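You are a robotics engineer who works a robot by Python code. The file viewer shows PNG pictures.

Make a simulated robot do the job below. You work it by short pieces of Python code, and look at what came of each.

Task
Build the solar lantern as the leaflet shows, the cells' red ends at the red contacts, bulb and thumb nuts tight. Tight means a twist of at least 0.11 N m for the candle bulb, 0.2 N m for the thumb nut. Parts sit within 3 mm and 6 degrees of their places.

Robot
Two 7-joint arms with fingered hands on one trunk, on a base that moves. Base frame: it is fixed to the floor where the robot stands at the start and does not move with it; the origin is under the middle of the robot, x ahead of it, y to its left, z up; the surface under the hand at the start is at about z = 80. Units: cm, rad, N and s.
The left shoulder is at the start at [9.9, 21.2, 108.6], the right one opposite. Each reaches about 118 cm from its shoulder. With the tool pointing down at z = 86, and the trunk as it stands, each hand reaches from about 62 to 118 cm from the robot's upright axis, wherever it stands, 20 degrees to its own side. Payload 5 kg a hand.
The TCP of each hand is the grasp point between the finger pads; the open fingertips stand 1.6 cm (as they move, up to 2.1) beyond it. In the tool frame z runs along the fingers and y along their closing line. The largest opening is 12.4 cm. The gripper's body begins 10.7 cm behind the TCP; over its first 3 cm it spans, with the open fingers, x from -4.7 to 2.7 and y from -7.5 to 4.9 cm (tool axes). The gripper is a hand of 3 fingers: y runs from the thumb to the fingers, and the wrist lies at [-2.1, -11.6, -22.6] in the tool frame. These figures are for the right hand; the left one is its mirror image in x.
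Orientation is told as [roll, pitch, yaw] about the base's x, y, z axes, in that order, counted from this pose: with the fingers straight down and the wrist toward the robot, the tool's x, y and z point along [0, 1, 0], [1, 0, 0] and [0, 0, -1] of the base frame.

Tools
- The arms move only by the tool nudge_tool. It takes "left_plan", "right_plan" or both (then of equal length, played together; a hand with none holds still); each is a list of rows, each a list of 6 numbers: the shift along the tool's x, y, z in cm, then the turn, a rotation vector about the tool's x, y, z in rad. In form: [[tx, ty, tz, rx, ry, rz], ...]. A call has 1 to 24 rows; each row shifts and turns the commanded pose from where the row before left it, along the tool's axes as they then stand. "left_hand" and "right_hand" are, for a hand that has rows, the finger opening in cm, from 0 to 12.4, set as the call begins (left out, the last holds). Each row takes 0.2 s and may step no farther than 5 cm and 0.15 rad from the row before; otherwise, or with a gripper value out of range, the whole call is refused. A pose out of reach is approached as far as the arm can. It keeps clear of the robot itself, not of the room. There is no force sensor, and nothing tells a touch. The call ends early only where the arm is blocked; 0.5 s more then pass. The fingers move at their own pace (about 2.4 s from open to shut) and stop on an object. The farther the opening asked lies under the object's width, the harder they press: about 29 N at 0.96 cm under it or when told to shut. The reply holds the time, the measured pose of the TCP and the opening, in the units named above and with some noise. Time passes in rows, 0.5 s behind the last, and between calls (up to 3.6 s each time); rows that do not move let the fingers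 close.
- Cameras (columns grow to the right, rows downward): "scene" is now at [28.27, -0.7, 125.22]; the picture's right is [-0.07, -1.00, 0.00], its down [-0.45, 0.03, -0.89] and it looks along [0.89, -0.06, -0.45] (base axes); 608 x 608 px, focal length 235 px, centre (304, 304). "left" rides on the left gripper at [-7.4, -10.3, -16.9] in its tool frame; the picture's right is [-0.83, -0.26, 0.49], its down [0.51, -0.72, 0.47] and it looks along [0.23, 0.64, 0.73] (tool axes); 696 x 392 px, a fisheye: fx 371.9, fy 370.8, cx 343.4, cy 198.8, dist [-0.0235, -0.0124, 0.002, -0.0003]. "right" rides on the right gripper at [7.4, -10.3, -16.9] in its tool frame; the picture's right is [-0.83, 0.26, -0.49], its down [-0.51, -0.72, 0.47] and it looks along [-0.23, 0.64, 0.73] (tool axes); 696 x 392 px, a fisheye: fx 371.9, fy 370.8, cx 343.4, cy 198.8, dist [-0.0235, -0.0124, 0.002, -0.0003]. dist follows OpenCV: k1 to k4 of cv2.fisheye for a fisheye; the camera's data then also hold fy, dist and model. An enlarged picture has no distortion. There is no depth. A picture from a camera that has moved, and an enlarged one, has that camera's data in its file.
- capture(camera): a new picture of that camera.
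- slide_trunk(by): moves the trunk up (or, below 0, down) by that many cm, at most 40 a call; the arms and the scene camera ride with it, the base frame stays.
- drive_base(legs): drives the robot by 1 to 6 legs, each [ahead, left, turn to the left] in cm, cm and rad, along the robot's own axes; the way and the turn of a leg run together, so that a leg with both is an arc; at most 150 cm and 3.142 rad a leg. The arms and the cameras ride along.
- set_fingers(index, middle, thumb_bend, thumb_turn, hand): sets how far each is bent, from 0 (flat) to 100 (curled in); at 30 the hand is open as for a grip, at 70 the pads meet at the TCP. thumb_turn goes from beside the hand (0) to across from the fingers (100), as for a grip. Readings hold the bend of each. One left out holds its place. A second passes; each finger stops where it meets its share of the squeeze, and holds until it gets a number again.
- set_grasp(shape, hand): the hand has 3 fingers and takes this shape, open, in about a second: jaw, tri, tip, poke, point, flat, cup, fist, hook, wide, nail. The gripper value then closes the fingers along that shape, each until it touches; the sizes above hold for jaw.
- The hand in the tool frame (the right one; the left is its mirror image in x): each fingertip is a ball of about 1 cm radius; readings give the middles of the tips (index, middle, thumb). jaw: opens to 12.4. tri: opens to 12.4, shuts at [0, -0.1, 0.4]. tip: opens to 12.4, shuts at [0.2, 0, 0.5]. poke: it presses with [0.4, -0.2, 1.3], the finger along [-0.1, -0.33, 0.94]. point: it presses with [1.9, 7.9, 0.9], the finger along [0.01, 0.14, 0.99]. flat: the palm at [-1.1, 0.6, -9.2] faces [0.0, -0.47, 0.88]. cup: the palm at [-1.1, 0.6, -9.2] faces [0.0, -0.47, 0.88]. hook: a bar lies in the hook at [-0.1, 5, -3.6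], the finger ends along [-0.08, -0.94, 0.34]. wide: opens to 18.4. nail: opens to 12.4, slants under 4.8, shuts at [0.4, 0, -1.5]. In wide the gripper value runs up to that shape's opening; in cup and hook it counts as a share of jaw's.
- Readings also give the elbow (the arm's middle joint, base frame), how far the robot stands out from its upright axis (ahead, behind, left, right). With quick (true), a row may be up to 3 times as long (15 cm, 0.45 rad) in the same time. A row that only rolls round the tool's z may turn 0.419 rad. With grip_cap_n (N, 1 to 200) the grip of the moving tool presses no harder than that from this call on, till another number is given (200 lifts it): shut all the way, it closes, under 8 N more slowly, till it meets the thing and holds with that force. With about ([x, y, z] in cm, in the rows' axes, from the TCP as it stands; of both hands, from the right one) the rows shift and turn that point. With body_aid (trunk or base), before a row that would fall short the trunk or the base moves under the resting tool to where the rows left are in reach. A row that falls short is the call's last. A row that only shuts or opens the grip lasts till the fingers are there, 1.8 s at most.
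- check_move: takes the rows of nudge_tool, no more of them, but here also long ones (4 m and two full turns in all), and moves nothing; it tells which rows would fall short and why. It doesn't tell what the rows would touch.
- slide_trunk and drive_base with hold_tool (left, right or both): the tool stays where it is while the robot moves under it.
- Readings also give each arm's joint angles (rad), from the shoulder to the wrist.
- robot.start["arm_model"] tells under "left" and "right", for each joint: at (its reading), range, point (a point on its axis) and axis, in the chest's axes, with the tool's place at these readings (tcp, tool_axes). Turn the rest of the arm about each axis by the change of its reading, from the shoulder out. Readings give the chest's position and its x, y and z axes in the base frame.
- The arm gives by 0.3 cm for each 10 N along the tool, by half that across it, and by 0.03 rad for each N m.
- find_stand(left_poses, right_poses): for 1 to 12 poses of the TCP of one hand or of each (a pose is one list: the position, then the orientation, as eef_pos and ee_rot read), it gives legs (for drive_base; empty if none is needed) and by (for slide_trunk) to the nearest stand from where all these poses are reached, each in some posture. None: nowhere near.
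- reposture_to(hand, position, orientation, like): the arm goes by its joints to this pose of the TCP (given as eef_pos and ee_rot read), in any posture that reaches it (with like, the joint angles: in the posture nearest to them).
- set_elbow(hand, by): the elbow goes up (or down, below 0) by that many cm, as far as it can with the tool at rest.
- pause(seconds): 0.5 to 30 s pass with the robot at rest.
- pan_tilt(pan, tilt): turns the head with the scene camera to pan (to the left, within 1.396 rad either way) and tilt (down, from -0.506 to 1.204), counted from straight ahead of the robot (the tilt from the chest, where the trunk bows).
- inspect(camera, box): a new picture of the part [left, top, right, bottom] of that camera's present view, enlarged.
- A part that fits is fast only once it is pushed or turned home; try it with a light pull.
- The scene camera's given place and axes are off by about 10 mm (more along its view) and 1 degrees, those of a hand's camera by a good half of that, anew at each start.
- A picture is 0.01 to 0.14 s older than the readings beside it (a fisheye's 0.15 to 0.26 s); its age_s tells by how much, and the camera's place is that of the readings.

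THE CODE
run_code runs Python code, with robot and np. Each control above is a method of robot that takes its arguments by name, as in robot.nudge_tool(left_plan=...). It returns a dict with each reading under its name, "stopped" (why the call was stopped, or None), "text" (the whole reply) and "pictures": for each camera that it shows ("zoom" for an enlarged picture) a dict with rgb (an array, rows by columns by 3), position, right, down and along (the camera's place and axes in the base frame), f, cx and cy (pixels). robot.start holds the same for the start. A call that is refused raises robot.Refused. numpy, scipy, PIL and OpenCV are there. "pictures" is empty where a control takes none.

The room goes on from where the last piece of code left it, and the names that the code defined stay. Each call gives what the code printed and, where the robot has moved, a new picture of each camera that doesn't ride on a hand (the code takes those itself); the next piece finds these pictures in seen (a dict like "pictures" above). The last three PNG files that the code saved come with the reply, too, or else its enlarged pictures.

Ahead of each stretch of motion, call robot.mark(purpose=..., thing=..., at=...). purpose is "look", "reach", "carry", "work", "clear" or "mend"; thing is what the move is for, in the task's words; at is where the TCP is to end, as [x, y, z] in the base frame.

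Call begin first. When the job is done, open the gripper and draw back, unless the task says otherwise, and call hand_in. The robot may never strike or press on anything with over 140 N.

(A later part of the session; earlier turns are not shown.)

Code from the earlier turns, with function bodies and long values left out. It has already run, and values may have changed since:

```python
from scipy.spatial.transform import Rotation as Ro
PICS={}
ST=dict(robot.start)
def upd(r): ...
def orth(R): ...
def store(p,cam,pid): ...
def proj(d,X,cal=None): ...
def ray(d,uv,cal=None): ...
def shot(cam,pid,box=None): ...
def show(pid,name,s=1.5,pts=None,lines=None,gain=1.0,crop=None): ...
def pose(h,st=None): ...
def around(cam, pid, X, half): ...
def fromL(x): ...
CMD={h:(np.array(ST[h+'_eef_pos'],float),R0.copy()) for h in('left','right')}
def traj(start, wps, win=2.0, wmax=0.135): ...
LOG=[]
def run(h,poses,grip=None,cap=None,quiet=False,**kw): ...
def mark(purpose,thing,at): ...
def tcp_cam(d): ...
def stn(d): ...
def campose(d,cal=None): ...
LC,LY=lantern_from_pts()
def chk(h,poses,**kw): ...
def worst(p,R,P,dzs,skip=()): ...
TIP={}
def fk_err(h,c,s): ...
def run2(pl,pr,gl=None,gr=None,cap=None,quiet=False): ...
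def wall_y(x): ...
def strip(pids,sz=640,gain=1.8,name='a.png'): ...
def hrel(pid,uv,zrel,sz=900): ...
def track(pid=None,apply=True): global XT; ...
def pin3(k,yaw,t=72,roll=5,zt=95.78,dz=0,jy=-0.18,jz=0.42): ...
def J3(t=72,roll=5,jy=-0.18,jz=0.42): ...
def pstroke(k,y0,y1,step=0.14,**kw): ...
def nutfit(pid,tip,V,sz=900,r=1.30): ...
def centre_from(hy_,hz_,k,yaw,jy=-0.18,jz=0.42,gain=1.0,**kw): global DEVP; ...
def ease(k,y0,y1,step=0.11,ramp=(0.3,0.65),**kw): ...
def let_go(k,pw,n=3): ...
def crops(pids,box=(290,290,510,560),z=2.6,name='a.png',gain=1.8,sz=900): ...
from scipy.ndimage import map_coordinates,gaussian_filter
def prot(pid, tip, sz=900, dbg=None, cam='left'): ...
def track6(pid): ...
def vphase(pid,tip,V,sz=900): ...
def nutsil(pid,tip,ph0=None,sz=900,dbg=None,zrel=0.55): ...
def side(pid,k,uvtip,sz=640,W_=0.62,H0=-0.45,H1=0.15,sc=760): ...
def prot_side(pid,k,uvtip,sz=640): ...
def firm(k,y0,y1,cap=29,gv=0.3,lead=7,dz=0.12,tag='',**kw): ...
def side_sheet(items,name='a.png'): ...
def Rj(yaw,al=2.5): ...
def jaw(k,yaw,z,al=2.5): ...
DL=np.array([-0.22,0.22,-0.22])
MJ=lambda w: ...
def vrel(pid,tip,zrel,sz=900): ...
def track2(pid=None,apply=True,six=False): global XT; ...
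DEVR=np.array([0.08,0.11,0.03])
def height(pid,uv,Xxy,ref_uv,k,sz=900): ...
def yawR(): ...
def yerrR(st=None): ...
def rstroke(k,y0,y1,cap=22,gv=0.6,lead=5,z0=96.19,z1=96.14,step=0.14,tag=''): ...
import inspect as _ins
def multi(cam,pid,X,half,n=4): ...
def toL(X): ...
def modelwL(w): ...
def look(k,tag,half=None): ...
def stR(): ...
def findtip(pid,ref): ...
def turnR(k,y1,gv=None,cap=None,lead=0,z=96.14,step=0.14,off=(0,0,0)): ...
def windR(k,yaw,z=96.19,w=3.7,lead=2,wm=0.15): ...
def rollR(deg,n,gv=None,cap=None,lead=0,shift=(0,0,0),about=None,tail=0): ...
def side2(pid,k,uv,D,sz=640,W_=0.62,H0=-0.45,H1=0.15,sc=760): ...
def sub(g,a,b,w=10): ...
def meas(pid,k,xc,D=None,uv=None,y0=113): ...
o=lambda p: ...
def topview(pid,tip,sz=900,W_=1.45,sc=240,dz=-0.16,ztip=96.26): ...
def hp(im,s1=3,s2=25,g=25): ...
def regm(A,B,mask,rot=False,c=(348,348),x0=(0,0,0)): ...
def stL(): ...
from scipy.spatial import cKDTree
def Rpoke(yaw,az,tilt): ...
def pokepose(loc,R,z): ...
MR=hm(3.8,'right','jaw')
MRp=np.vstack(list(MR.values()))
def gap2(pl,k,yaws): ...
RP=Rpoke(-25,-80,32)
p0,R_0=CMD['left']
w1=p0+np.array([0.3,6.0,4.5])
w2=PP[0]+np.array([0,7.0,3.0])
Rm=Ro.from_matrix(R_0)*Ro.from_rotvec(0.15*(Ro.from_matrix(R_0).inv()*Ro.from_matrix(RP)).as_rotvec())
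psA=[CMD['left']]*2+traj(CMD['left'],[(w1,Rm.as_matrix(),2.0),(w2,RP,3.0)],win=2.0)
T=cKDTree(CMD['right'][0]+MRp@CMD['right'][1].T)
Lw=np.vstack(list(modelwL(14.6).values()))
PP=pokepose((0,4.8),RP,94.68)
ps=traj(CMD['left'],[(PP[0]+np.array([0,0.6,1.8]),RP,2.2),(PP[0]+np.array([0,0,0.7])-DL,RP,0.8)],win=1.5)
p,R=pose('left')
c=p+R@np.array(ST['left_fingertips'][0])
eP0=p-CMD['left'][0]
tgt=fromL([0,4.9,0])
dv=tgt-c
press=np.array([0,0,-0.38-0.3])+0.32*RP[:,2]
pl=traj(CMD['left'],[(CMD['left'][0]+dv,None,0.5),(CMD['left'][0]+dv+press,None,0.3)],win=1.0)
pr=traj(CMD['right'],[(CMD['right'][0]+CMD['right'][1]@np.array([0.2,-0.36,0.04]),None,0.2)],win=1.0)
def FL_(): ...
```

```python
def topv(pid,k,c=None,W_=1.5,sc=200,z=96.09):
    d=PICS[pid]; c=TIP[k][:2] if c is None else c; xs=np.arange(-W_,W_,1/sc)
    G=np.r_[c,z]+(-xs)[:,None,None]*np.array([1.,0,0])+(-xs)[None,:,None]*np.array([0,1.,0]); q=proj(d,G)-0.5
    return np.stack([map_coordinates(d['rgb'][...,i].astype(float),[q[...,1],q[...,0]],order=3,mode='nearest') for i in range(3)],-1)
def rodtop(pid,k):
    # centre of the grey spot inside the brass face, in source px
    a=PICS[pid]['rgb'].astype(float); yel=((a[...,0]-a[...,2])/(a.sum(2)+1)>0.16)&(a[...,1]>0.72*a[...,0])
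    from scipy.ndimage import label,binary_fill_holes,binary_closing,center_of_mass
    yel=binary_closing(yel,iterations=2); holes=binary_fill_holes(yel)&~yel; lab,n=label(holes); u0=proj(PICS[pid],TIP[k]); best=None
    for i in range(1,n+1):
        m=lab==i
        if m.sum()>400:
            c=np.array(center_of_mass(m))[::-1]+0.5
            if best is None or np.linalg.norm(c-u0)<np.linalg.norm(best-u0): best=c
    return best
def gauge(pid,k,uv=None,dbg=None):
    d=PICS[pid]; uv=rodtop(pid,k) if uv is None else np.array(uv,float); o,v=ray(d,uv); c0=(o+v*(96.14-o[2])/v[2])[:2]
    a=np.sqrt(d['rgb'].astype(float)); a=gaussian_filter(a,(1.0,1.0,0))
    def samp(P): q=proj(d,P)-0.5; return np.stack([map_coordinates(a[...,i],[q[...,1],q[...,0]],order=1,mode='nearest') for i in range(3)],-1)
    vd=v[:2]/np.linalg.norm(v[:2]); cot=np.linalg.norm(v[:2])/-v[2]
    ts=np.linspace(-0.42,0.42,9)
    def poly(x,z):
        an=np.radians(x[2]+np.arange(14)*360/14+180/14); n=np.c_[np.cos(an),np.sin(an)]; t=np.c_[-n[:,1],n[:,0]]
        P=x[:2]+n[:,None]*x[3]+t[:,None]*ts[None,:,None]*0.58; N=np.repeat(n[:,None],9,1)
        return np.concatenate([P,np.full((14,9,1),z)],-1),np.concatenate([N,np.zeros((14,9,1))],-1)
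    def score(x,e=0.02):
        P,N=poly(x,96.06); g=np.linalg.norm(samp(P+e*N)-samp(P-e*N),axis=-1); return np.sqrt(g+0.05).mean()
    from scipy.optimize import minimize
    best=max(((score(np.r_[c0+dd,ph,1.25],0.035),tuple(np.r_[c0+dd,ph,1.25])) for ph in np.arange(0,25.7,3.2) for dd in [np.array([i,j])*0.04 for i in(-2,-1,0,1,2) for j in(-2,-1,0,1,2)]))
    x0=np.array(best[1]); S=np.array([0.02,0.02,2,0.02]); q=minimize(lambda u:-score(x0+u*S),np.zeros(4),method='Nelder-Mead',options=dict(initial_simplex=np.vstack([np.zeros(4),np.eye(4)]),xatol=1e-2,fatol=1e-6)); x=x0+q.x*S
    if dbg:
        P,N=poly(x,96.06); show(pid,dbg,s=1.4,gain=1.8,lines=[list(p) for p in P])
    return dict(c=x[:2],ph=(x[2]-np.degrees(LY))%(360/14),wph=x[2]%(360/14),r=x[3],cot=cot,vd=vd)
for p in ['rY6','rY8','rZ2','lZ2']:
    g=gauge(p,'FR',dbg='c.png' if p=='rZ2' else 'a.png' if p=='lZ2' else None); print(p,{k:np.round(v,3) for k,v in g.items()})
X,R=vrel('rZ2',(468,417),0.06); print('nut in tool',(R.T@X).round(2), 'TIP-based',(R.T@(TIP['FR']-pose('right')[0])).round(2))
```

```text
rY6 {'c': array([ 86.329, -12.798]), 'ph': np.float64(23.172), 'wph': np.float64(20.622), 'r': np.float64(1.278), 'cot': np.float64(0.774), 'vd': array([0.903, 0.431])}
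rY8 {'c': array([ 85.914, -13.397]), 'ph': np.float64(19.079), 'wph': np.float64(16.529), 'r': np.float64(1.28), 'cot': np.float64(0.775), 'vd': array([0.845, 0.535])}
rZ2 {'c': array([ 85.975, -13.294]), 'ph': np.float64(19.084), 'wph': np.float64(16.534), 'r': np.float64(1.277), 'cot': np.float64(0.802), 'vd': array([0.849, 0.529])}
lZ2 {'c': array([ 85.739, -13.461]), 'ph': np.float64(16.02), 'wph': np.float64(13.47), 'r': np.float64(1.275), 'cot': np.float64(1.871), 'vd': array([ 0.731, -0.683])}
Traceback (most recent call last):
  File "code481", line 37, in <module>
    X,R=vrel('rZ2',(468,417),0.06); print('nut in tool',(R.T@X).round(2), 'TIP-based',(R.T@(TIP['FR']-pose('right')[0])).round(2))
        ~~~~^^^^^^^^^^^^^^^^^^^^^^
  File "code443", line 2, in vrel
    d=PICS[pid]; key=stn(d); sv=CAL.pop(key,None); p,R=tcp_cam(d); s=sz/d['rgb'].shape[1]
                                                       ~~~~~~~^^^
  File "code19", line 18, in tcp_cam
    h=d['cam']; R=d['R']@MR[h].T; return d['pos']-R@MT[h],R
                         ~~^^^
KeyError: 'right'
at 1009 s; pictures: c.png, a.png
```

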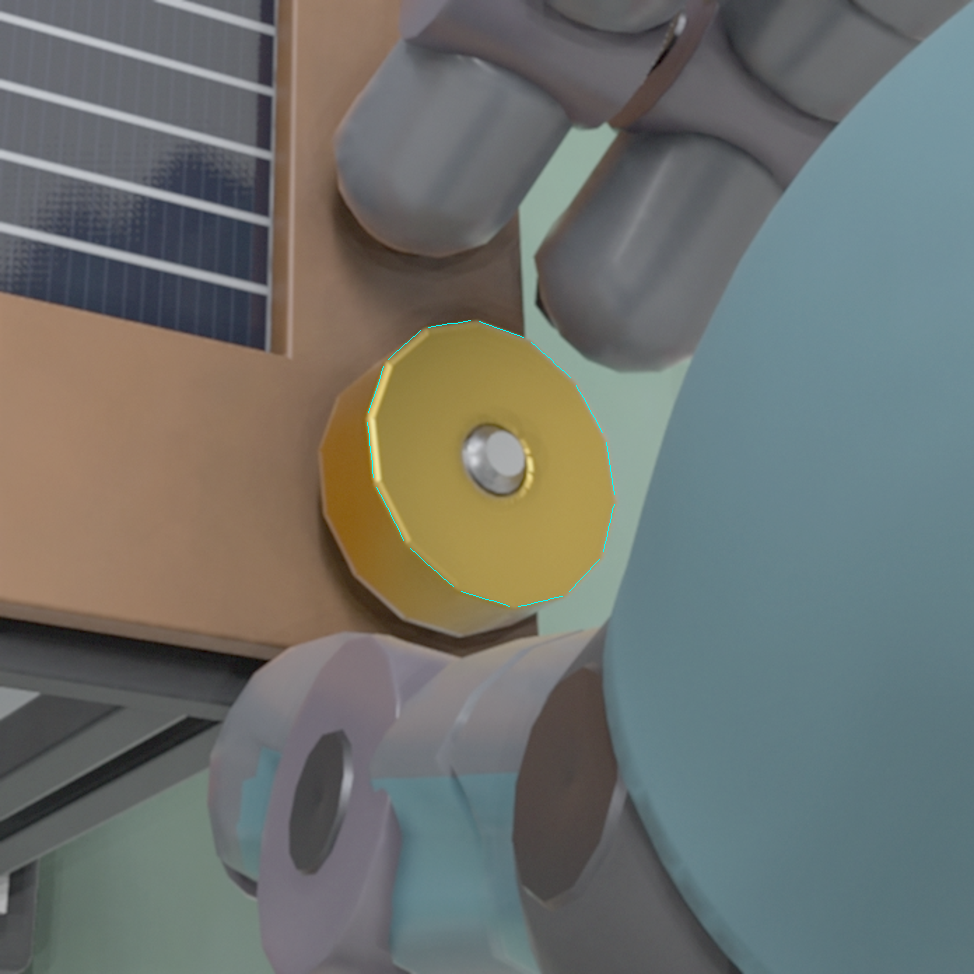

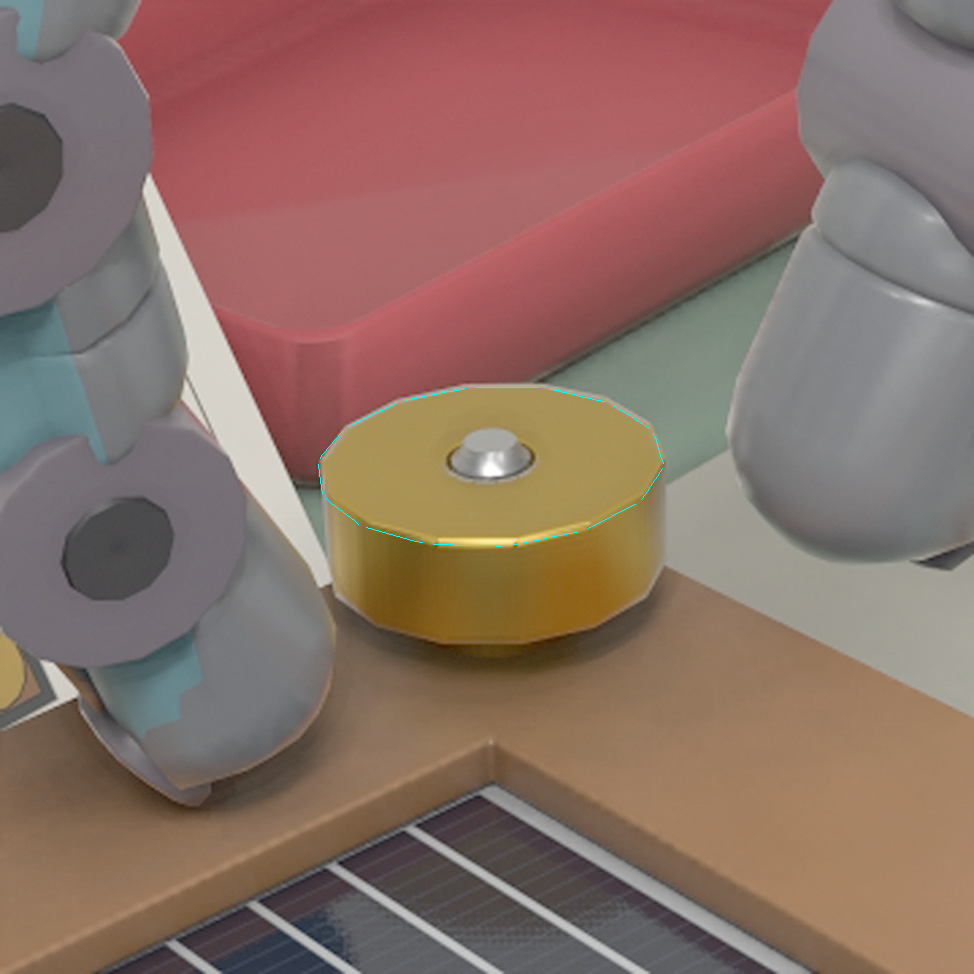

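```python
MRh=MR
MR={'right':orth(np.array([[-0.8295,-0.5075,-0.2322],[0.2623,-0.722,0.6403],[-0.4927,0.4703,0.7322]]))}
MR['left']=np.diag([-1,1,1.])@MR['right']@np.diag([-1,1,1.])
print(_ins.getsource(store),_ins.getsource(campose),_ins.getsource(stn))
X,R=vrel('rZ2',(468,417),0.06); print('nut in tool',(R.T@X).round(2), 'TIP-based',(R.T@(TIP['FR']-pose('right')[0])).round(2))
def nut_tool(pid,g):
    p,R=tcp_cam(PICS[pid]); return (R.T@(np.r_[g['c'],95.65]-p)).round(2)
print(nut_tool('rZ2',gauge('rZ2','FR')))
```

```text
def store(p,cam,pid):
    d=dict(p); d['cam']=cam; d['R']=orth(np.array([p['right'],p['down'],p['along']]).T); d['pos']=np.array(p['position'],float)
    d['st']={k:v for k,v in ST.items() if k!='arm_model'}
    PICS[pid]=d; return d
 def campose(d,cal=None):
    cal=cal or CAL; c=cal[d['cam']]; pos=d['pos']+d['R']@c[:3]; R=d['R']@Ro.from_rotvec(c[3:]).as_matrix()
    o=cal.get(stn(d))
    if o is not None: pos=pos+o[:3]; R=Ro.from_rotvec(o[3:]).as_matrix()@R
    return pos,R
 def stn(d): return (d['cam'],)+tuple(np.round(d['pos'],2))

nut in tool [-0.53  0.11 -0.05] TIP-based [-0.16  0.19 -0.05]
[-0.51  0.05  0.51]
at 1009 s; pictures: none, as the robot has not moved
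```

```python
rollR(46,2,gv=0.5,cap=22,lead=4,shift=(-0.1,0,0),about=(-0.42,0.08,0.45)); stR(); FL_()
track2(apply=False); look('FR','Z3'); strip(['lZ3','rZ3'],sz=900,name='b.png')
```

```text
took 2.7 rows 6 stopped None
  t 1011.3 yaw 24.0 w 0.76 tips [[0.79, 0.71, 0.35], [-1.65, 1.21, 0.41], [-0.09, -1.17, 0.23]] err tool [-0.18  0.18 -1.23] rot [ 0.46 -0.52 -0.14] yerr [-0.14 -0.19]
  left press [ 10.   4. -34.] tip [-0.19  4.9  95.56] [-0.38, 0.13, 0.41]
  lantern moved [ 0.02 -0.02  0.06] n 5 med 0.2 tilt [-0.13 -0.74]
at 1011 s; pictures: scene, b.png
```

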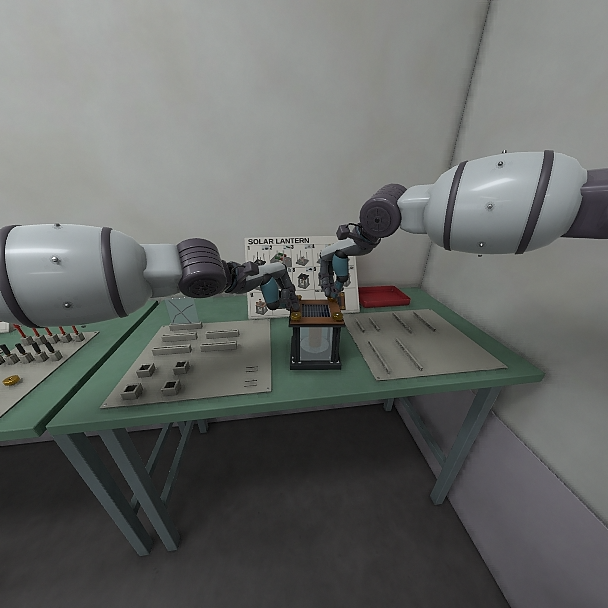

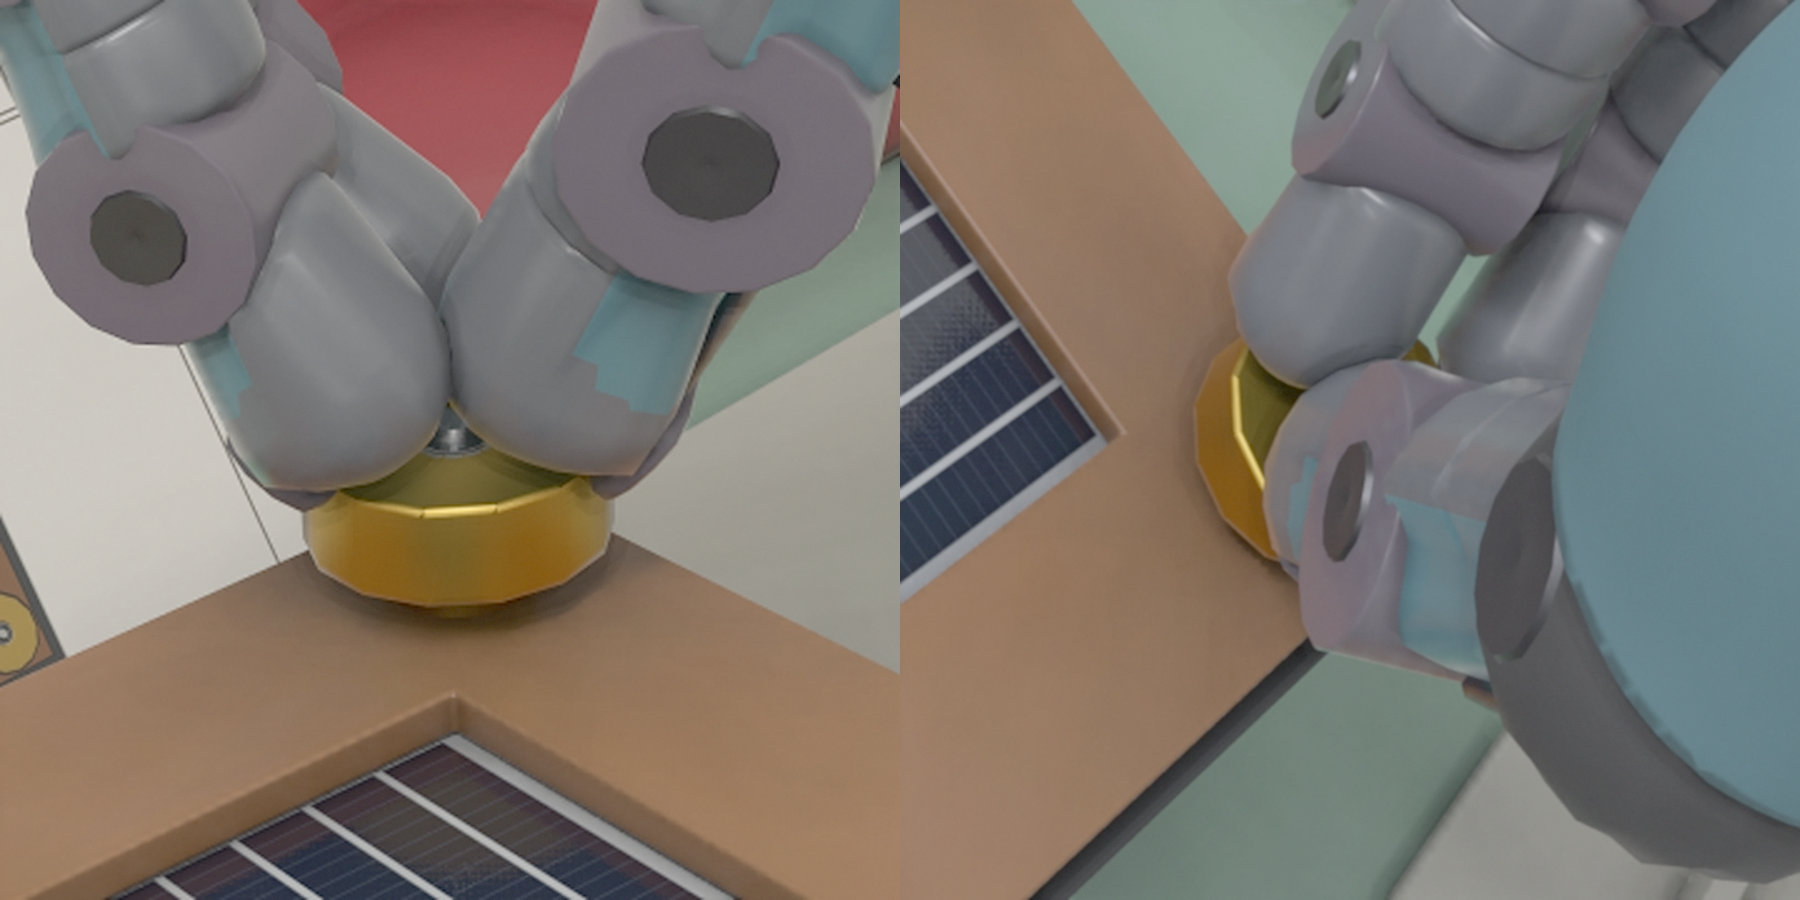

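```python
print(ST['right_joint angles'],ST['right_eef_pos'],CMD['right'][0],ST['chest position'],ST['right_elbow'],ST['right_bend'])
for h,c,s in LOG[-4:]: print(s['time_s'],h,s['right_joint angles'],s['chest position'],s['right_elbow'])
around('scene','sZ3',np.array([*TIP['FR'][:2],96.5]),22); around('left','lZ3b',np.array([*TIP['FR'][:2],96.0]),30)
strip(['sZ3','lZ3b'],sz=900,name='c.png')
```

```text
[-0.483, 2.381, 1.196, 1.684, 1.559, -0.859, 0.578] [85.67, -13.12, 97.39] [ 85.612 -13.016  96.119] [8.42, 0.04, 108.45] [44.12, -51.65, 121.77] [71.0, 69.0, 68.0, 100.0]
1006.4 left [-0.723, 2.398, 1.485, 1.433, 2.087, -1.056, -0.614] [8.63, -0.05, 108.26] [47.38, -50.84, 114.67]
1008.6 left [-0.723, 2.393, 1.484, 1.44, 2.087, -1.054, -0.616] [8.41, 0.08, 108.36] [46.69, -51.05, 114.34]
1008.6 right [-0.723, 2.393, 1.484, 1.44, 2.087, -1.054, -0.616] [8.41, 0.08, 108.36] [46.69, -51.05, 114.34]
1011.3 right [-0.483, 2.381, 1.196, 1.684, 1.559, -0.859, 0.578] [8.42, 0.04, 108.45] [44.12, -51.65, 121.77]
at 1011 s; pictures: c.png
```

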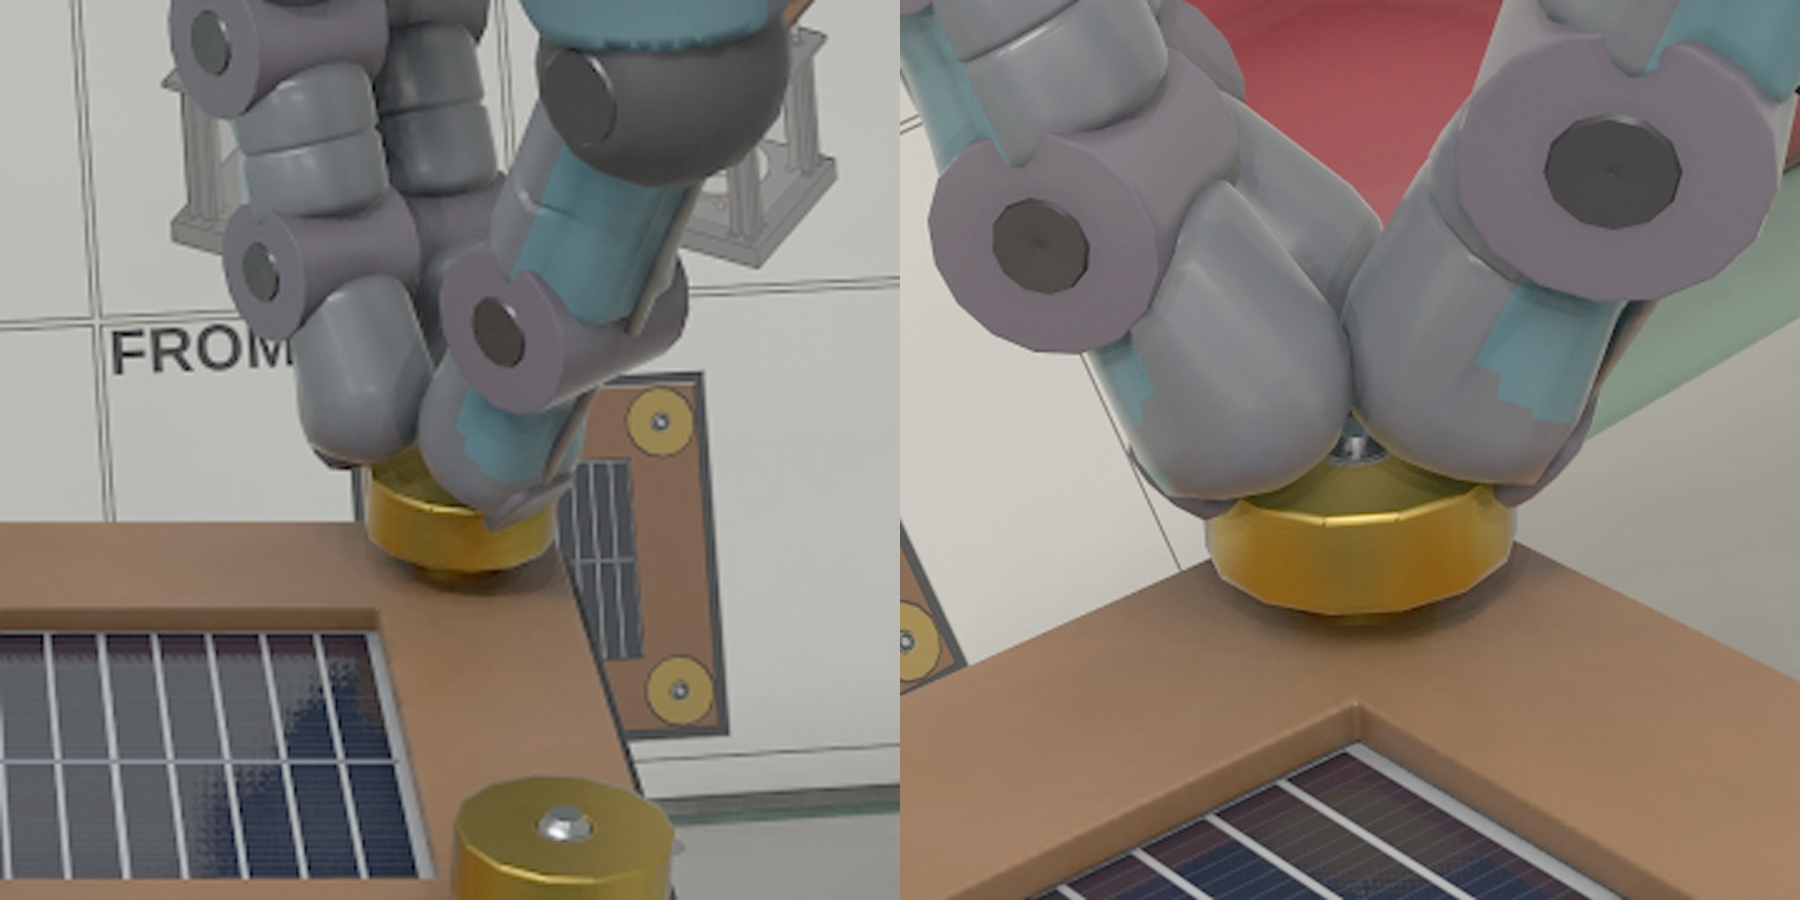

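```python
rollR(15,2,about=(-0.42,0.08,0.45)); stR(); FL_()
look('FR','Z4'); strip(['lZ3','lZ4'],sz=900,name='b.png')
```

```text
took 0.9 rows 2 stopped None
  t 1012.2 yaw 9.0 w 0.72 tips [[0.79, 0.71, 0.35], [-1.59, 1.18, 0.51], [-0.01, -1.2, 0.2]] err tool [-0.17  0.12 -1.24] rot [ 0.34 -0.71 -0.12] yerr [-0.12 -0.2 ]
  left press [ 10.   4. -34.] tip [-0.19  4.91 95.57] [-0.38, 0.13, 0.41]
at 1012 s; pictures: scene, b.png
```

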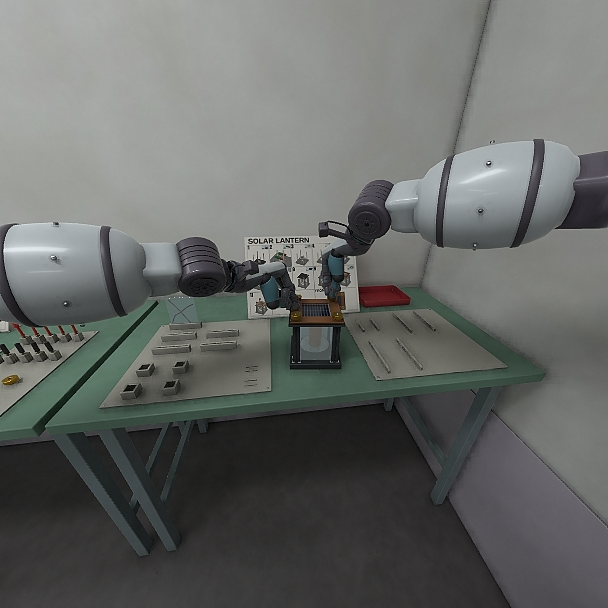

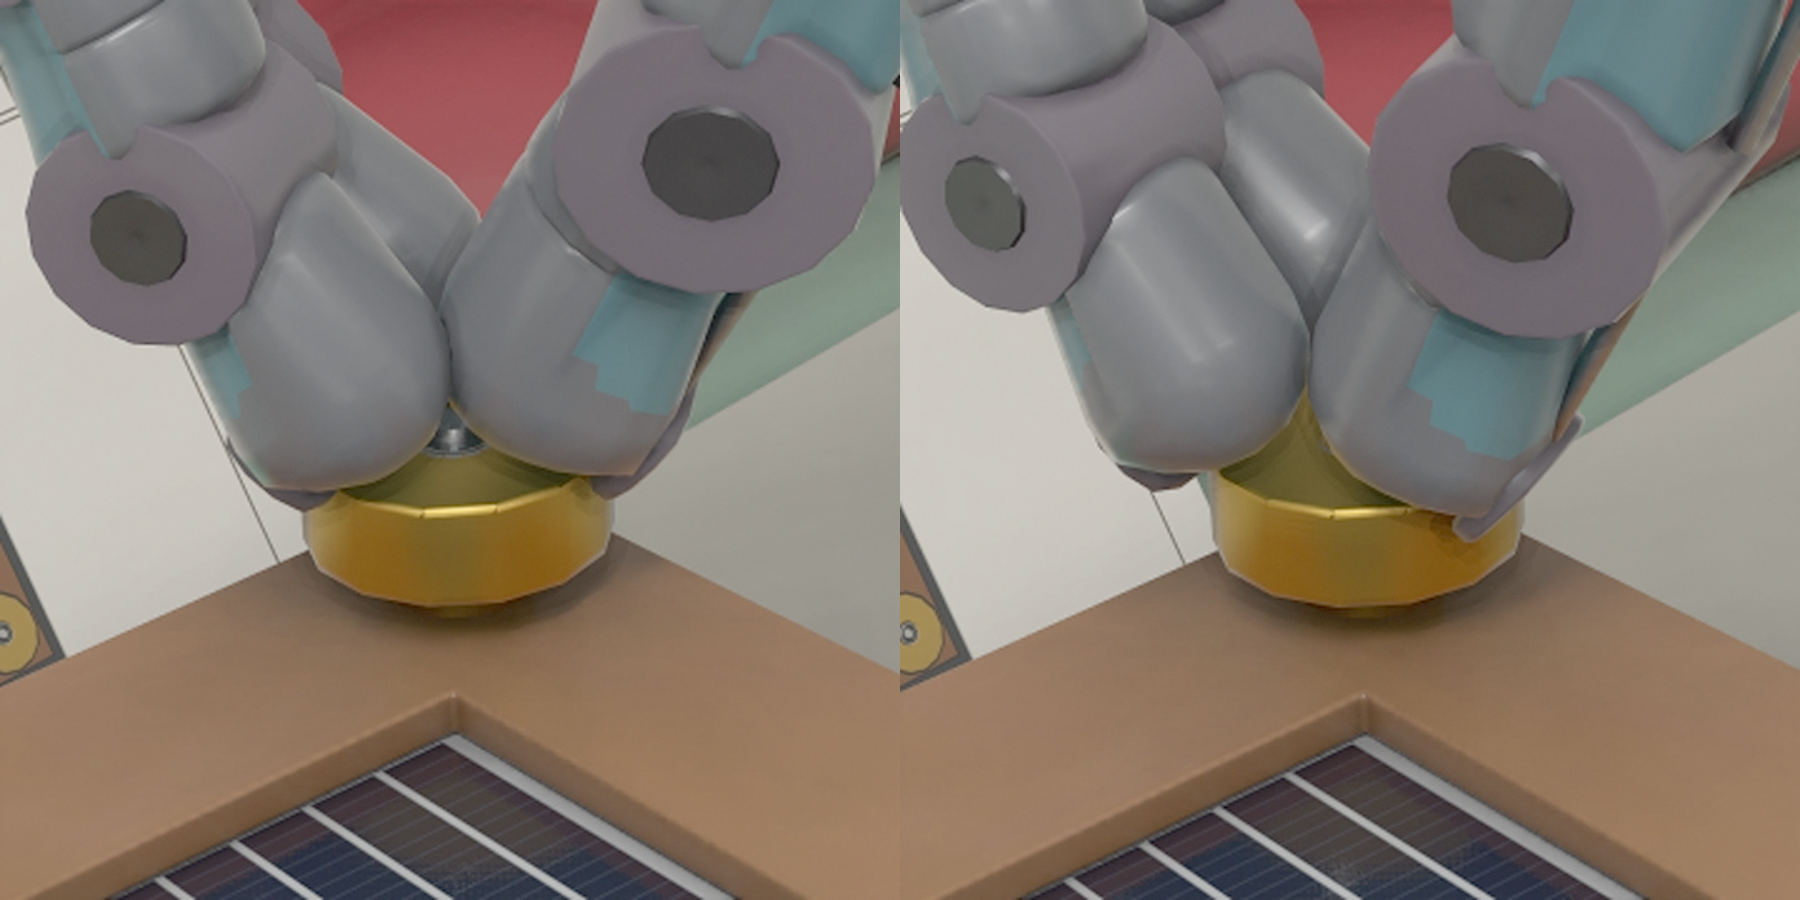

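```python
E=np.array(ST['right_elbow']); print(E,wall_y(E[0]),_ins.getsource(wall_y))
for h,c,s in LOG[-16:]:
    E=np.array(s['right_elbow']); print(s['time_s'],h,E,round(E[1]-wall_y(E[0]),1),s['robot x, y, heading'],s['chest position'],s['stands out'],s['right_eef_pos'],s['left_eef_pos'])
r=robot.check_move(right_plan=[[0,0,0,0,0,0.]]); print(r['text'])
shot('left','lZ5'); shot('right','rZ5'); show('lZ5','c.png',s=2,gain=1.8); show('rZ5','a.png',s=2,gain=1.8)
around('scene','sZ5',np.array([*TIP['FR'][:2],96.5]),22); strip(['sZ5'],sz=900,name='b.png')
```

```text
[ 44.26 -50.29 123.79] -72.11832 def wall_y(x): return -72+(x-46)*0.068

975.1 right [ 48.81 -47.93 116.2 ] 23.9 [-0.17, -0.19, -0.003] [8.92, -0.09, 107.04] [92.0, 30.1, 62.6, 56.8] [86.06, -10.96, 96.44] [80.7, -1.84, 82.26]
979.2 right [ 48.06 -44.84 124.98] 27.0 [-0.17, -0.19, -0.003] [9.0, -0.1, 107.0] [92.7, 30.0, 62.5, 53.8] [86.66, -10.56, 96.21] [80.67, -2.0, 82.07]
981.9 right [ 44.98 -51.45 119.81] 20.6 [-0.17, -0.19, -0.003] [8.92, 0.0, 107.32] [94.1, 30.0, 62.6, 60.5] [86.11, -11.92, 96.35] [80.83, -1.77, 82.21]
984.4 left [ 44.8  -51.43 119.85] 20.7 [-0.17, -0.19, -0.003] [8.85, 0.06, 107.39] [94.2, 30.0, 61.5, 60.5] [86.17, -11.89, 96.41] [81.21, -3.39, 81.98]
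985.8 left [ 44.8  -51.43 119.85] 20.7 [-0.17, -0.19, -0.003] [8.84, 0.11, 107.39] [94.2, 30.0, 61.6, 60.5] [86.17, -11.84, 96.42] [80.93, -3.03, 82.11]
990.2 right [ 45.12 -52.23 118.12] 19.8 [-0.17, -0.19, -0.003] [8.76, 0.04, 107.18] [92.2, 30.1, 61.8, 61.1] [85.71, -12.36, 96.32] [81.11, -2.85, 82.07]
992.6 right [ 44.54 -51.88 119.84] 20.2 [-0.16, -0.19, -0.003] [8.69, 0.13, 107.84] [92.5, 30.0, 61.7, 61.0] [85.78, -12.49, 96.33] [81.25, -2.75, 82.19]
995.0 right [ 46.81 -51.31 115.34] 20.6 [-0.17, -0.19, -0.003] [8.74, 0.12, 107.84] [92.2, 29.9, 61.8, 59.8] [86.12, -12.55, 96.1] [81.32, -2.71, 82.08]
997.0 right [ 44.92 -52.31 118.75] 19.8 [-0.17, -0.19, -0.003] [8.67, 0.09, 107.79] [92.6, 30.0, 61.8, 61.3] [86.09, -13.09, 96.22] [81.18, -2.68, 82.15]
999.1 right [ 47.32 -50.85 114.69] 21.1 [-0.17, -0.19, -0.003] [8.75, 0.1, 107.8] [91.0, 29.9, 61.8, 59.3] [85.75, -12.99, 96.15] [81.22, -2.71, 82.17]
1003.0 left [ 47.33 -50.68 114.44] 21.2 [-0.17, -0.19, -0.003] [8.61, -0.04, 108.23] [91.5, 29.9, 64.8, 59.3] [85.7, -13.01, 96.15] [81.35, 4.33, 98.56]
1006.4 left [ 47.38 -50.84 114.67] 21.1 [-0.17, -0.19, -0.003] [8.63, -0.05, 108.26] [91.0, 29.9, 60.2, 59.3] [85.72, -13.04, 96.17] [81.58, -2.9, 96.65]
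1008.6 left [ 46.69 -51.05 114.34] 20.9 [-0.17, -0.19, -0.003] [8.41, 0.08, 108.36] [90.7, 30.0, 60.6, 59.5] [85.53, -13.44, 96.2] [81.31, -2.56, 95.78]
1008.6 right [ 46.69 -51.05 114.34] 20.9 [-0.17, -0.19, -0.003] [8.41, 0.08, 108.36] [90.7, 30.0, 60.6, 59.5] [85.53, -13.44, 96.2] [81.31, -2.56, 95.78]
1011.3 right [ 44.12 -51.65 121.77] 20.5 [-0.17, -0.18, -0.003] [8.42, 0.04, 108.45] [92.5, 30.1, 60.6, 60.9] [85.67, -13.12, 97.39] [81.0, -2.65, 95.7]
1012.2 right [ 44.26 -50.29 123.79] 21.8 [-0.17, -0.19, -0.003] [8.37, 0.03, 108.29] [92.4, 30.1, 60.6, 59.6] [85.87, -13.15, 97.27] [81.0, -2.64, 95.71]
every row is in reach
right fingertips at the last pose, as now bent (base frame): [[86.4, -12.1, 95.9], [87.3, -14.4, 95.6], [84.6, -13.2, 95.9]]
at 1012 s; pictures: scene, c.png, a.png, b.png
```

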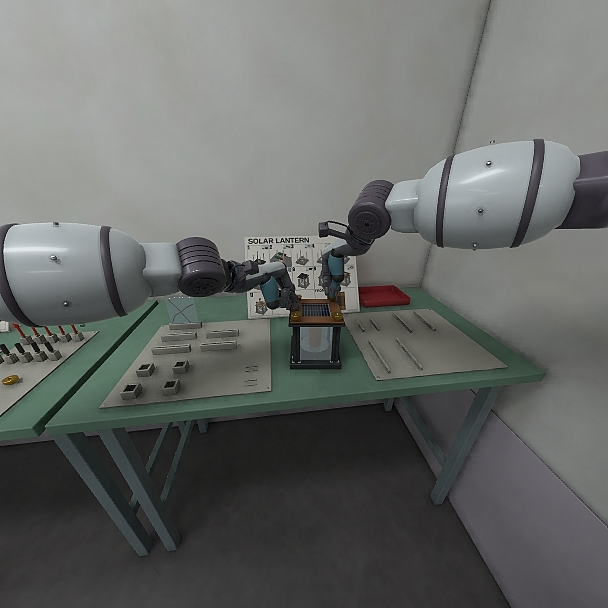

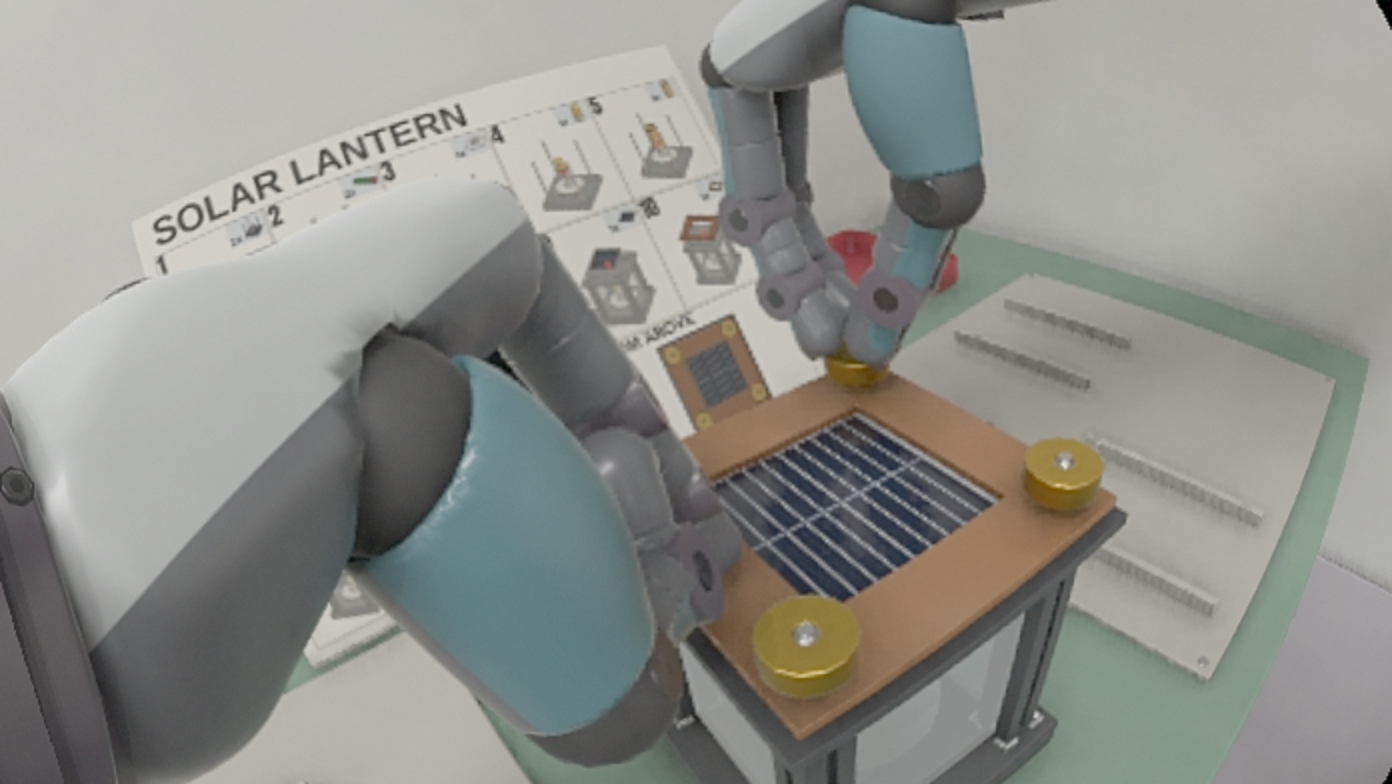

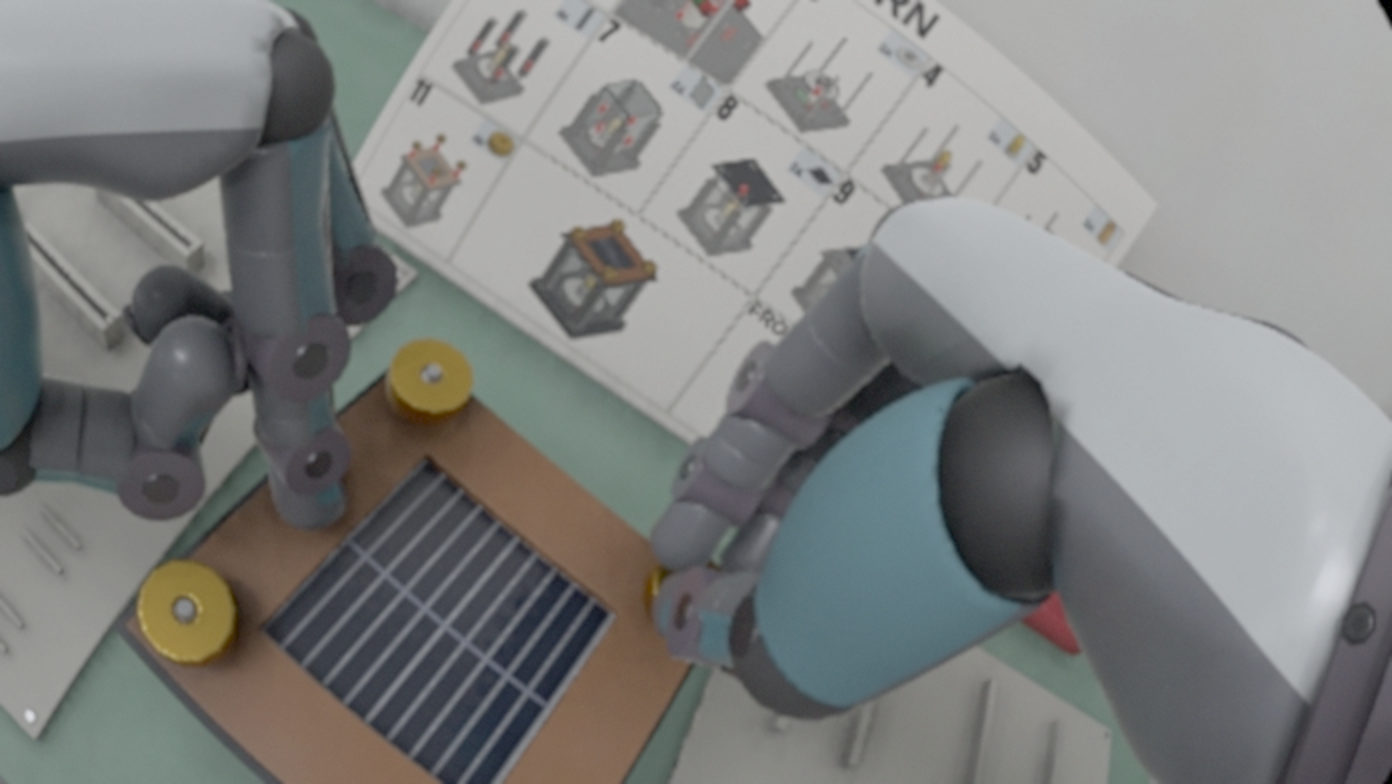

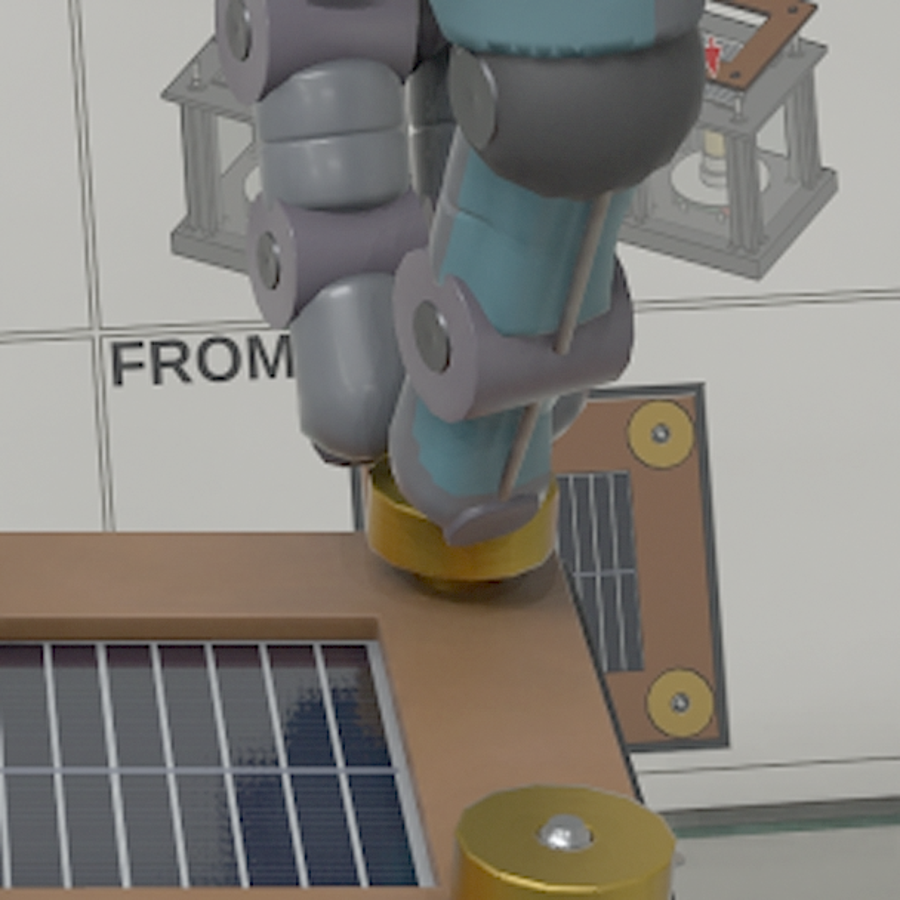

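```python
p0,R_0=CMD['right']; JR=np.array([-0.35,0.1,0.45])
def jawc(k,yaw,z,al=2.5,J=None):
    R=Rj(yaw,al); J=JR if J is None else np.array(J); return (np.r_[(TIP[k]-R@J)[:2],z]-DEVR,R)
ys=np.linspace(9,70,9)
ps=[(p0+[0,0,0.7],R_0),(p0+[0,0,1.25],R_0)]+[jawc('FR',y,z) for y,z in zip(ys[1:],[97.4,97.3,97.0,96.7,96.45,96.3,96.2,96.15])]
mark('reach','thumb nut',ps[-1][0]); run('right',ps,3.7,quiet=True); stR(); FL_()
track2(); look('FR','Z6'); strip(['lZ6','rZ6'],sz=900,name='b.png')
for p in ['rZ2','rZ6','lZ2','lZ6']:
    g=gauge(p,'FR'); print(p,{k:np.round(v,3) for k,v in g.items()},nut_tool(p,g) if p[0]=='r' else '')
```

```text
t 1014.7 yaw 70.0 w 3.68 tips [[0.9, 2.78, 0.54], [-1.52, 2.81, 0.53], [0.04, -2.89, 0.37]] err tool [ 0.08 -0.03  0.  ] rot [0.15 0.01 0.34] yerr [0.34 0.31]
  left press [ -0.  -4. -32.] tip [-0.04  5.04 95.57] [-0.38, 0.13, 0.41]
  lantern moved [-0.01  0.01  0.05] n 6 med 0.19 tilt [-0.15 -0.6 ]
rZ2 {'c': array([ 85.975, -13.294]), 'ph': np.float64(19.031), 'wph': np.float64(16.534), 'r': np.float64(1.277), 'cot': np.float64(0.802), 'vd': array([0.849, 0.529])} [-0.51  0.05  0.51]
rZ6 {'c': array([ 85.811, -13.459]), 'ph': np.float64(1.803), 'wph': np.float64(25.02), 'r': np.float64(1.269), 'cot': np.float64(0.799), 'vd': array([0.84 , 0.543])} [-0.44 -0.03  0.46]
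lZ2 {'c': array([ 85.739, -13.461]), 'ph': np.float64(15.967), 'wph': np.float64(13.47), 'r': np.float64(1.275), 'cot': np.float64(1.871), 'vd': array([ 0.731, -0.683])} 
lZ6 {'c': array([ 85.742, -13.427]), 'ph': np.float64(0.589), 'wph': np.float64(23.807), 'r': np.float64(1.276), 'cot': np.float64(1.871), 'vd': array([ 0.73 , -0.684])}
at 1015 s; pictures: scene, b.png
```

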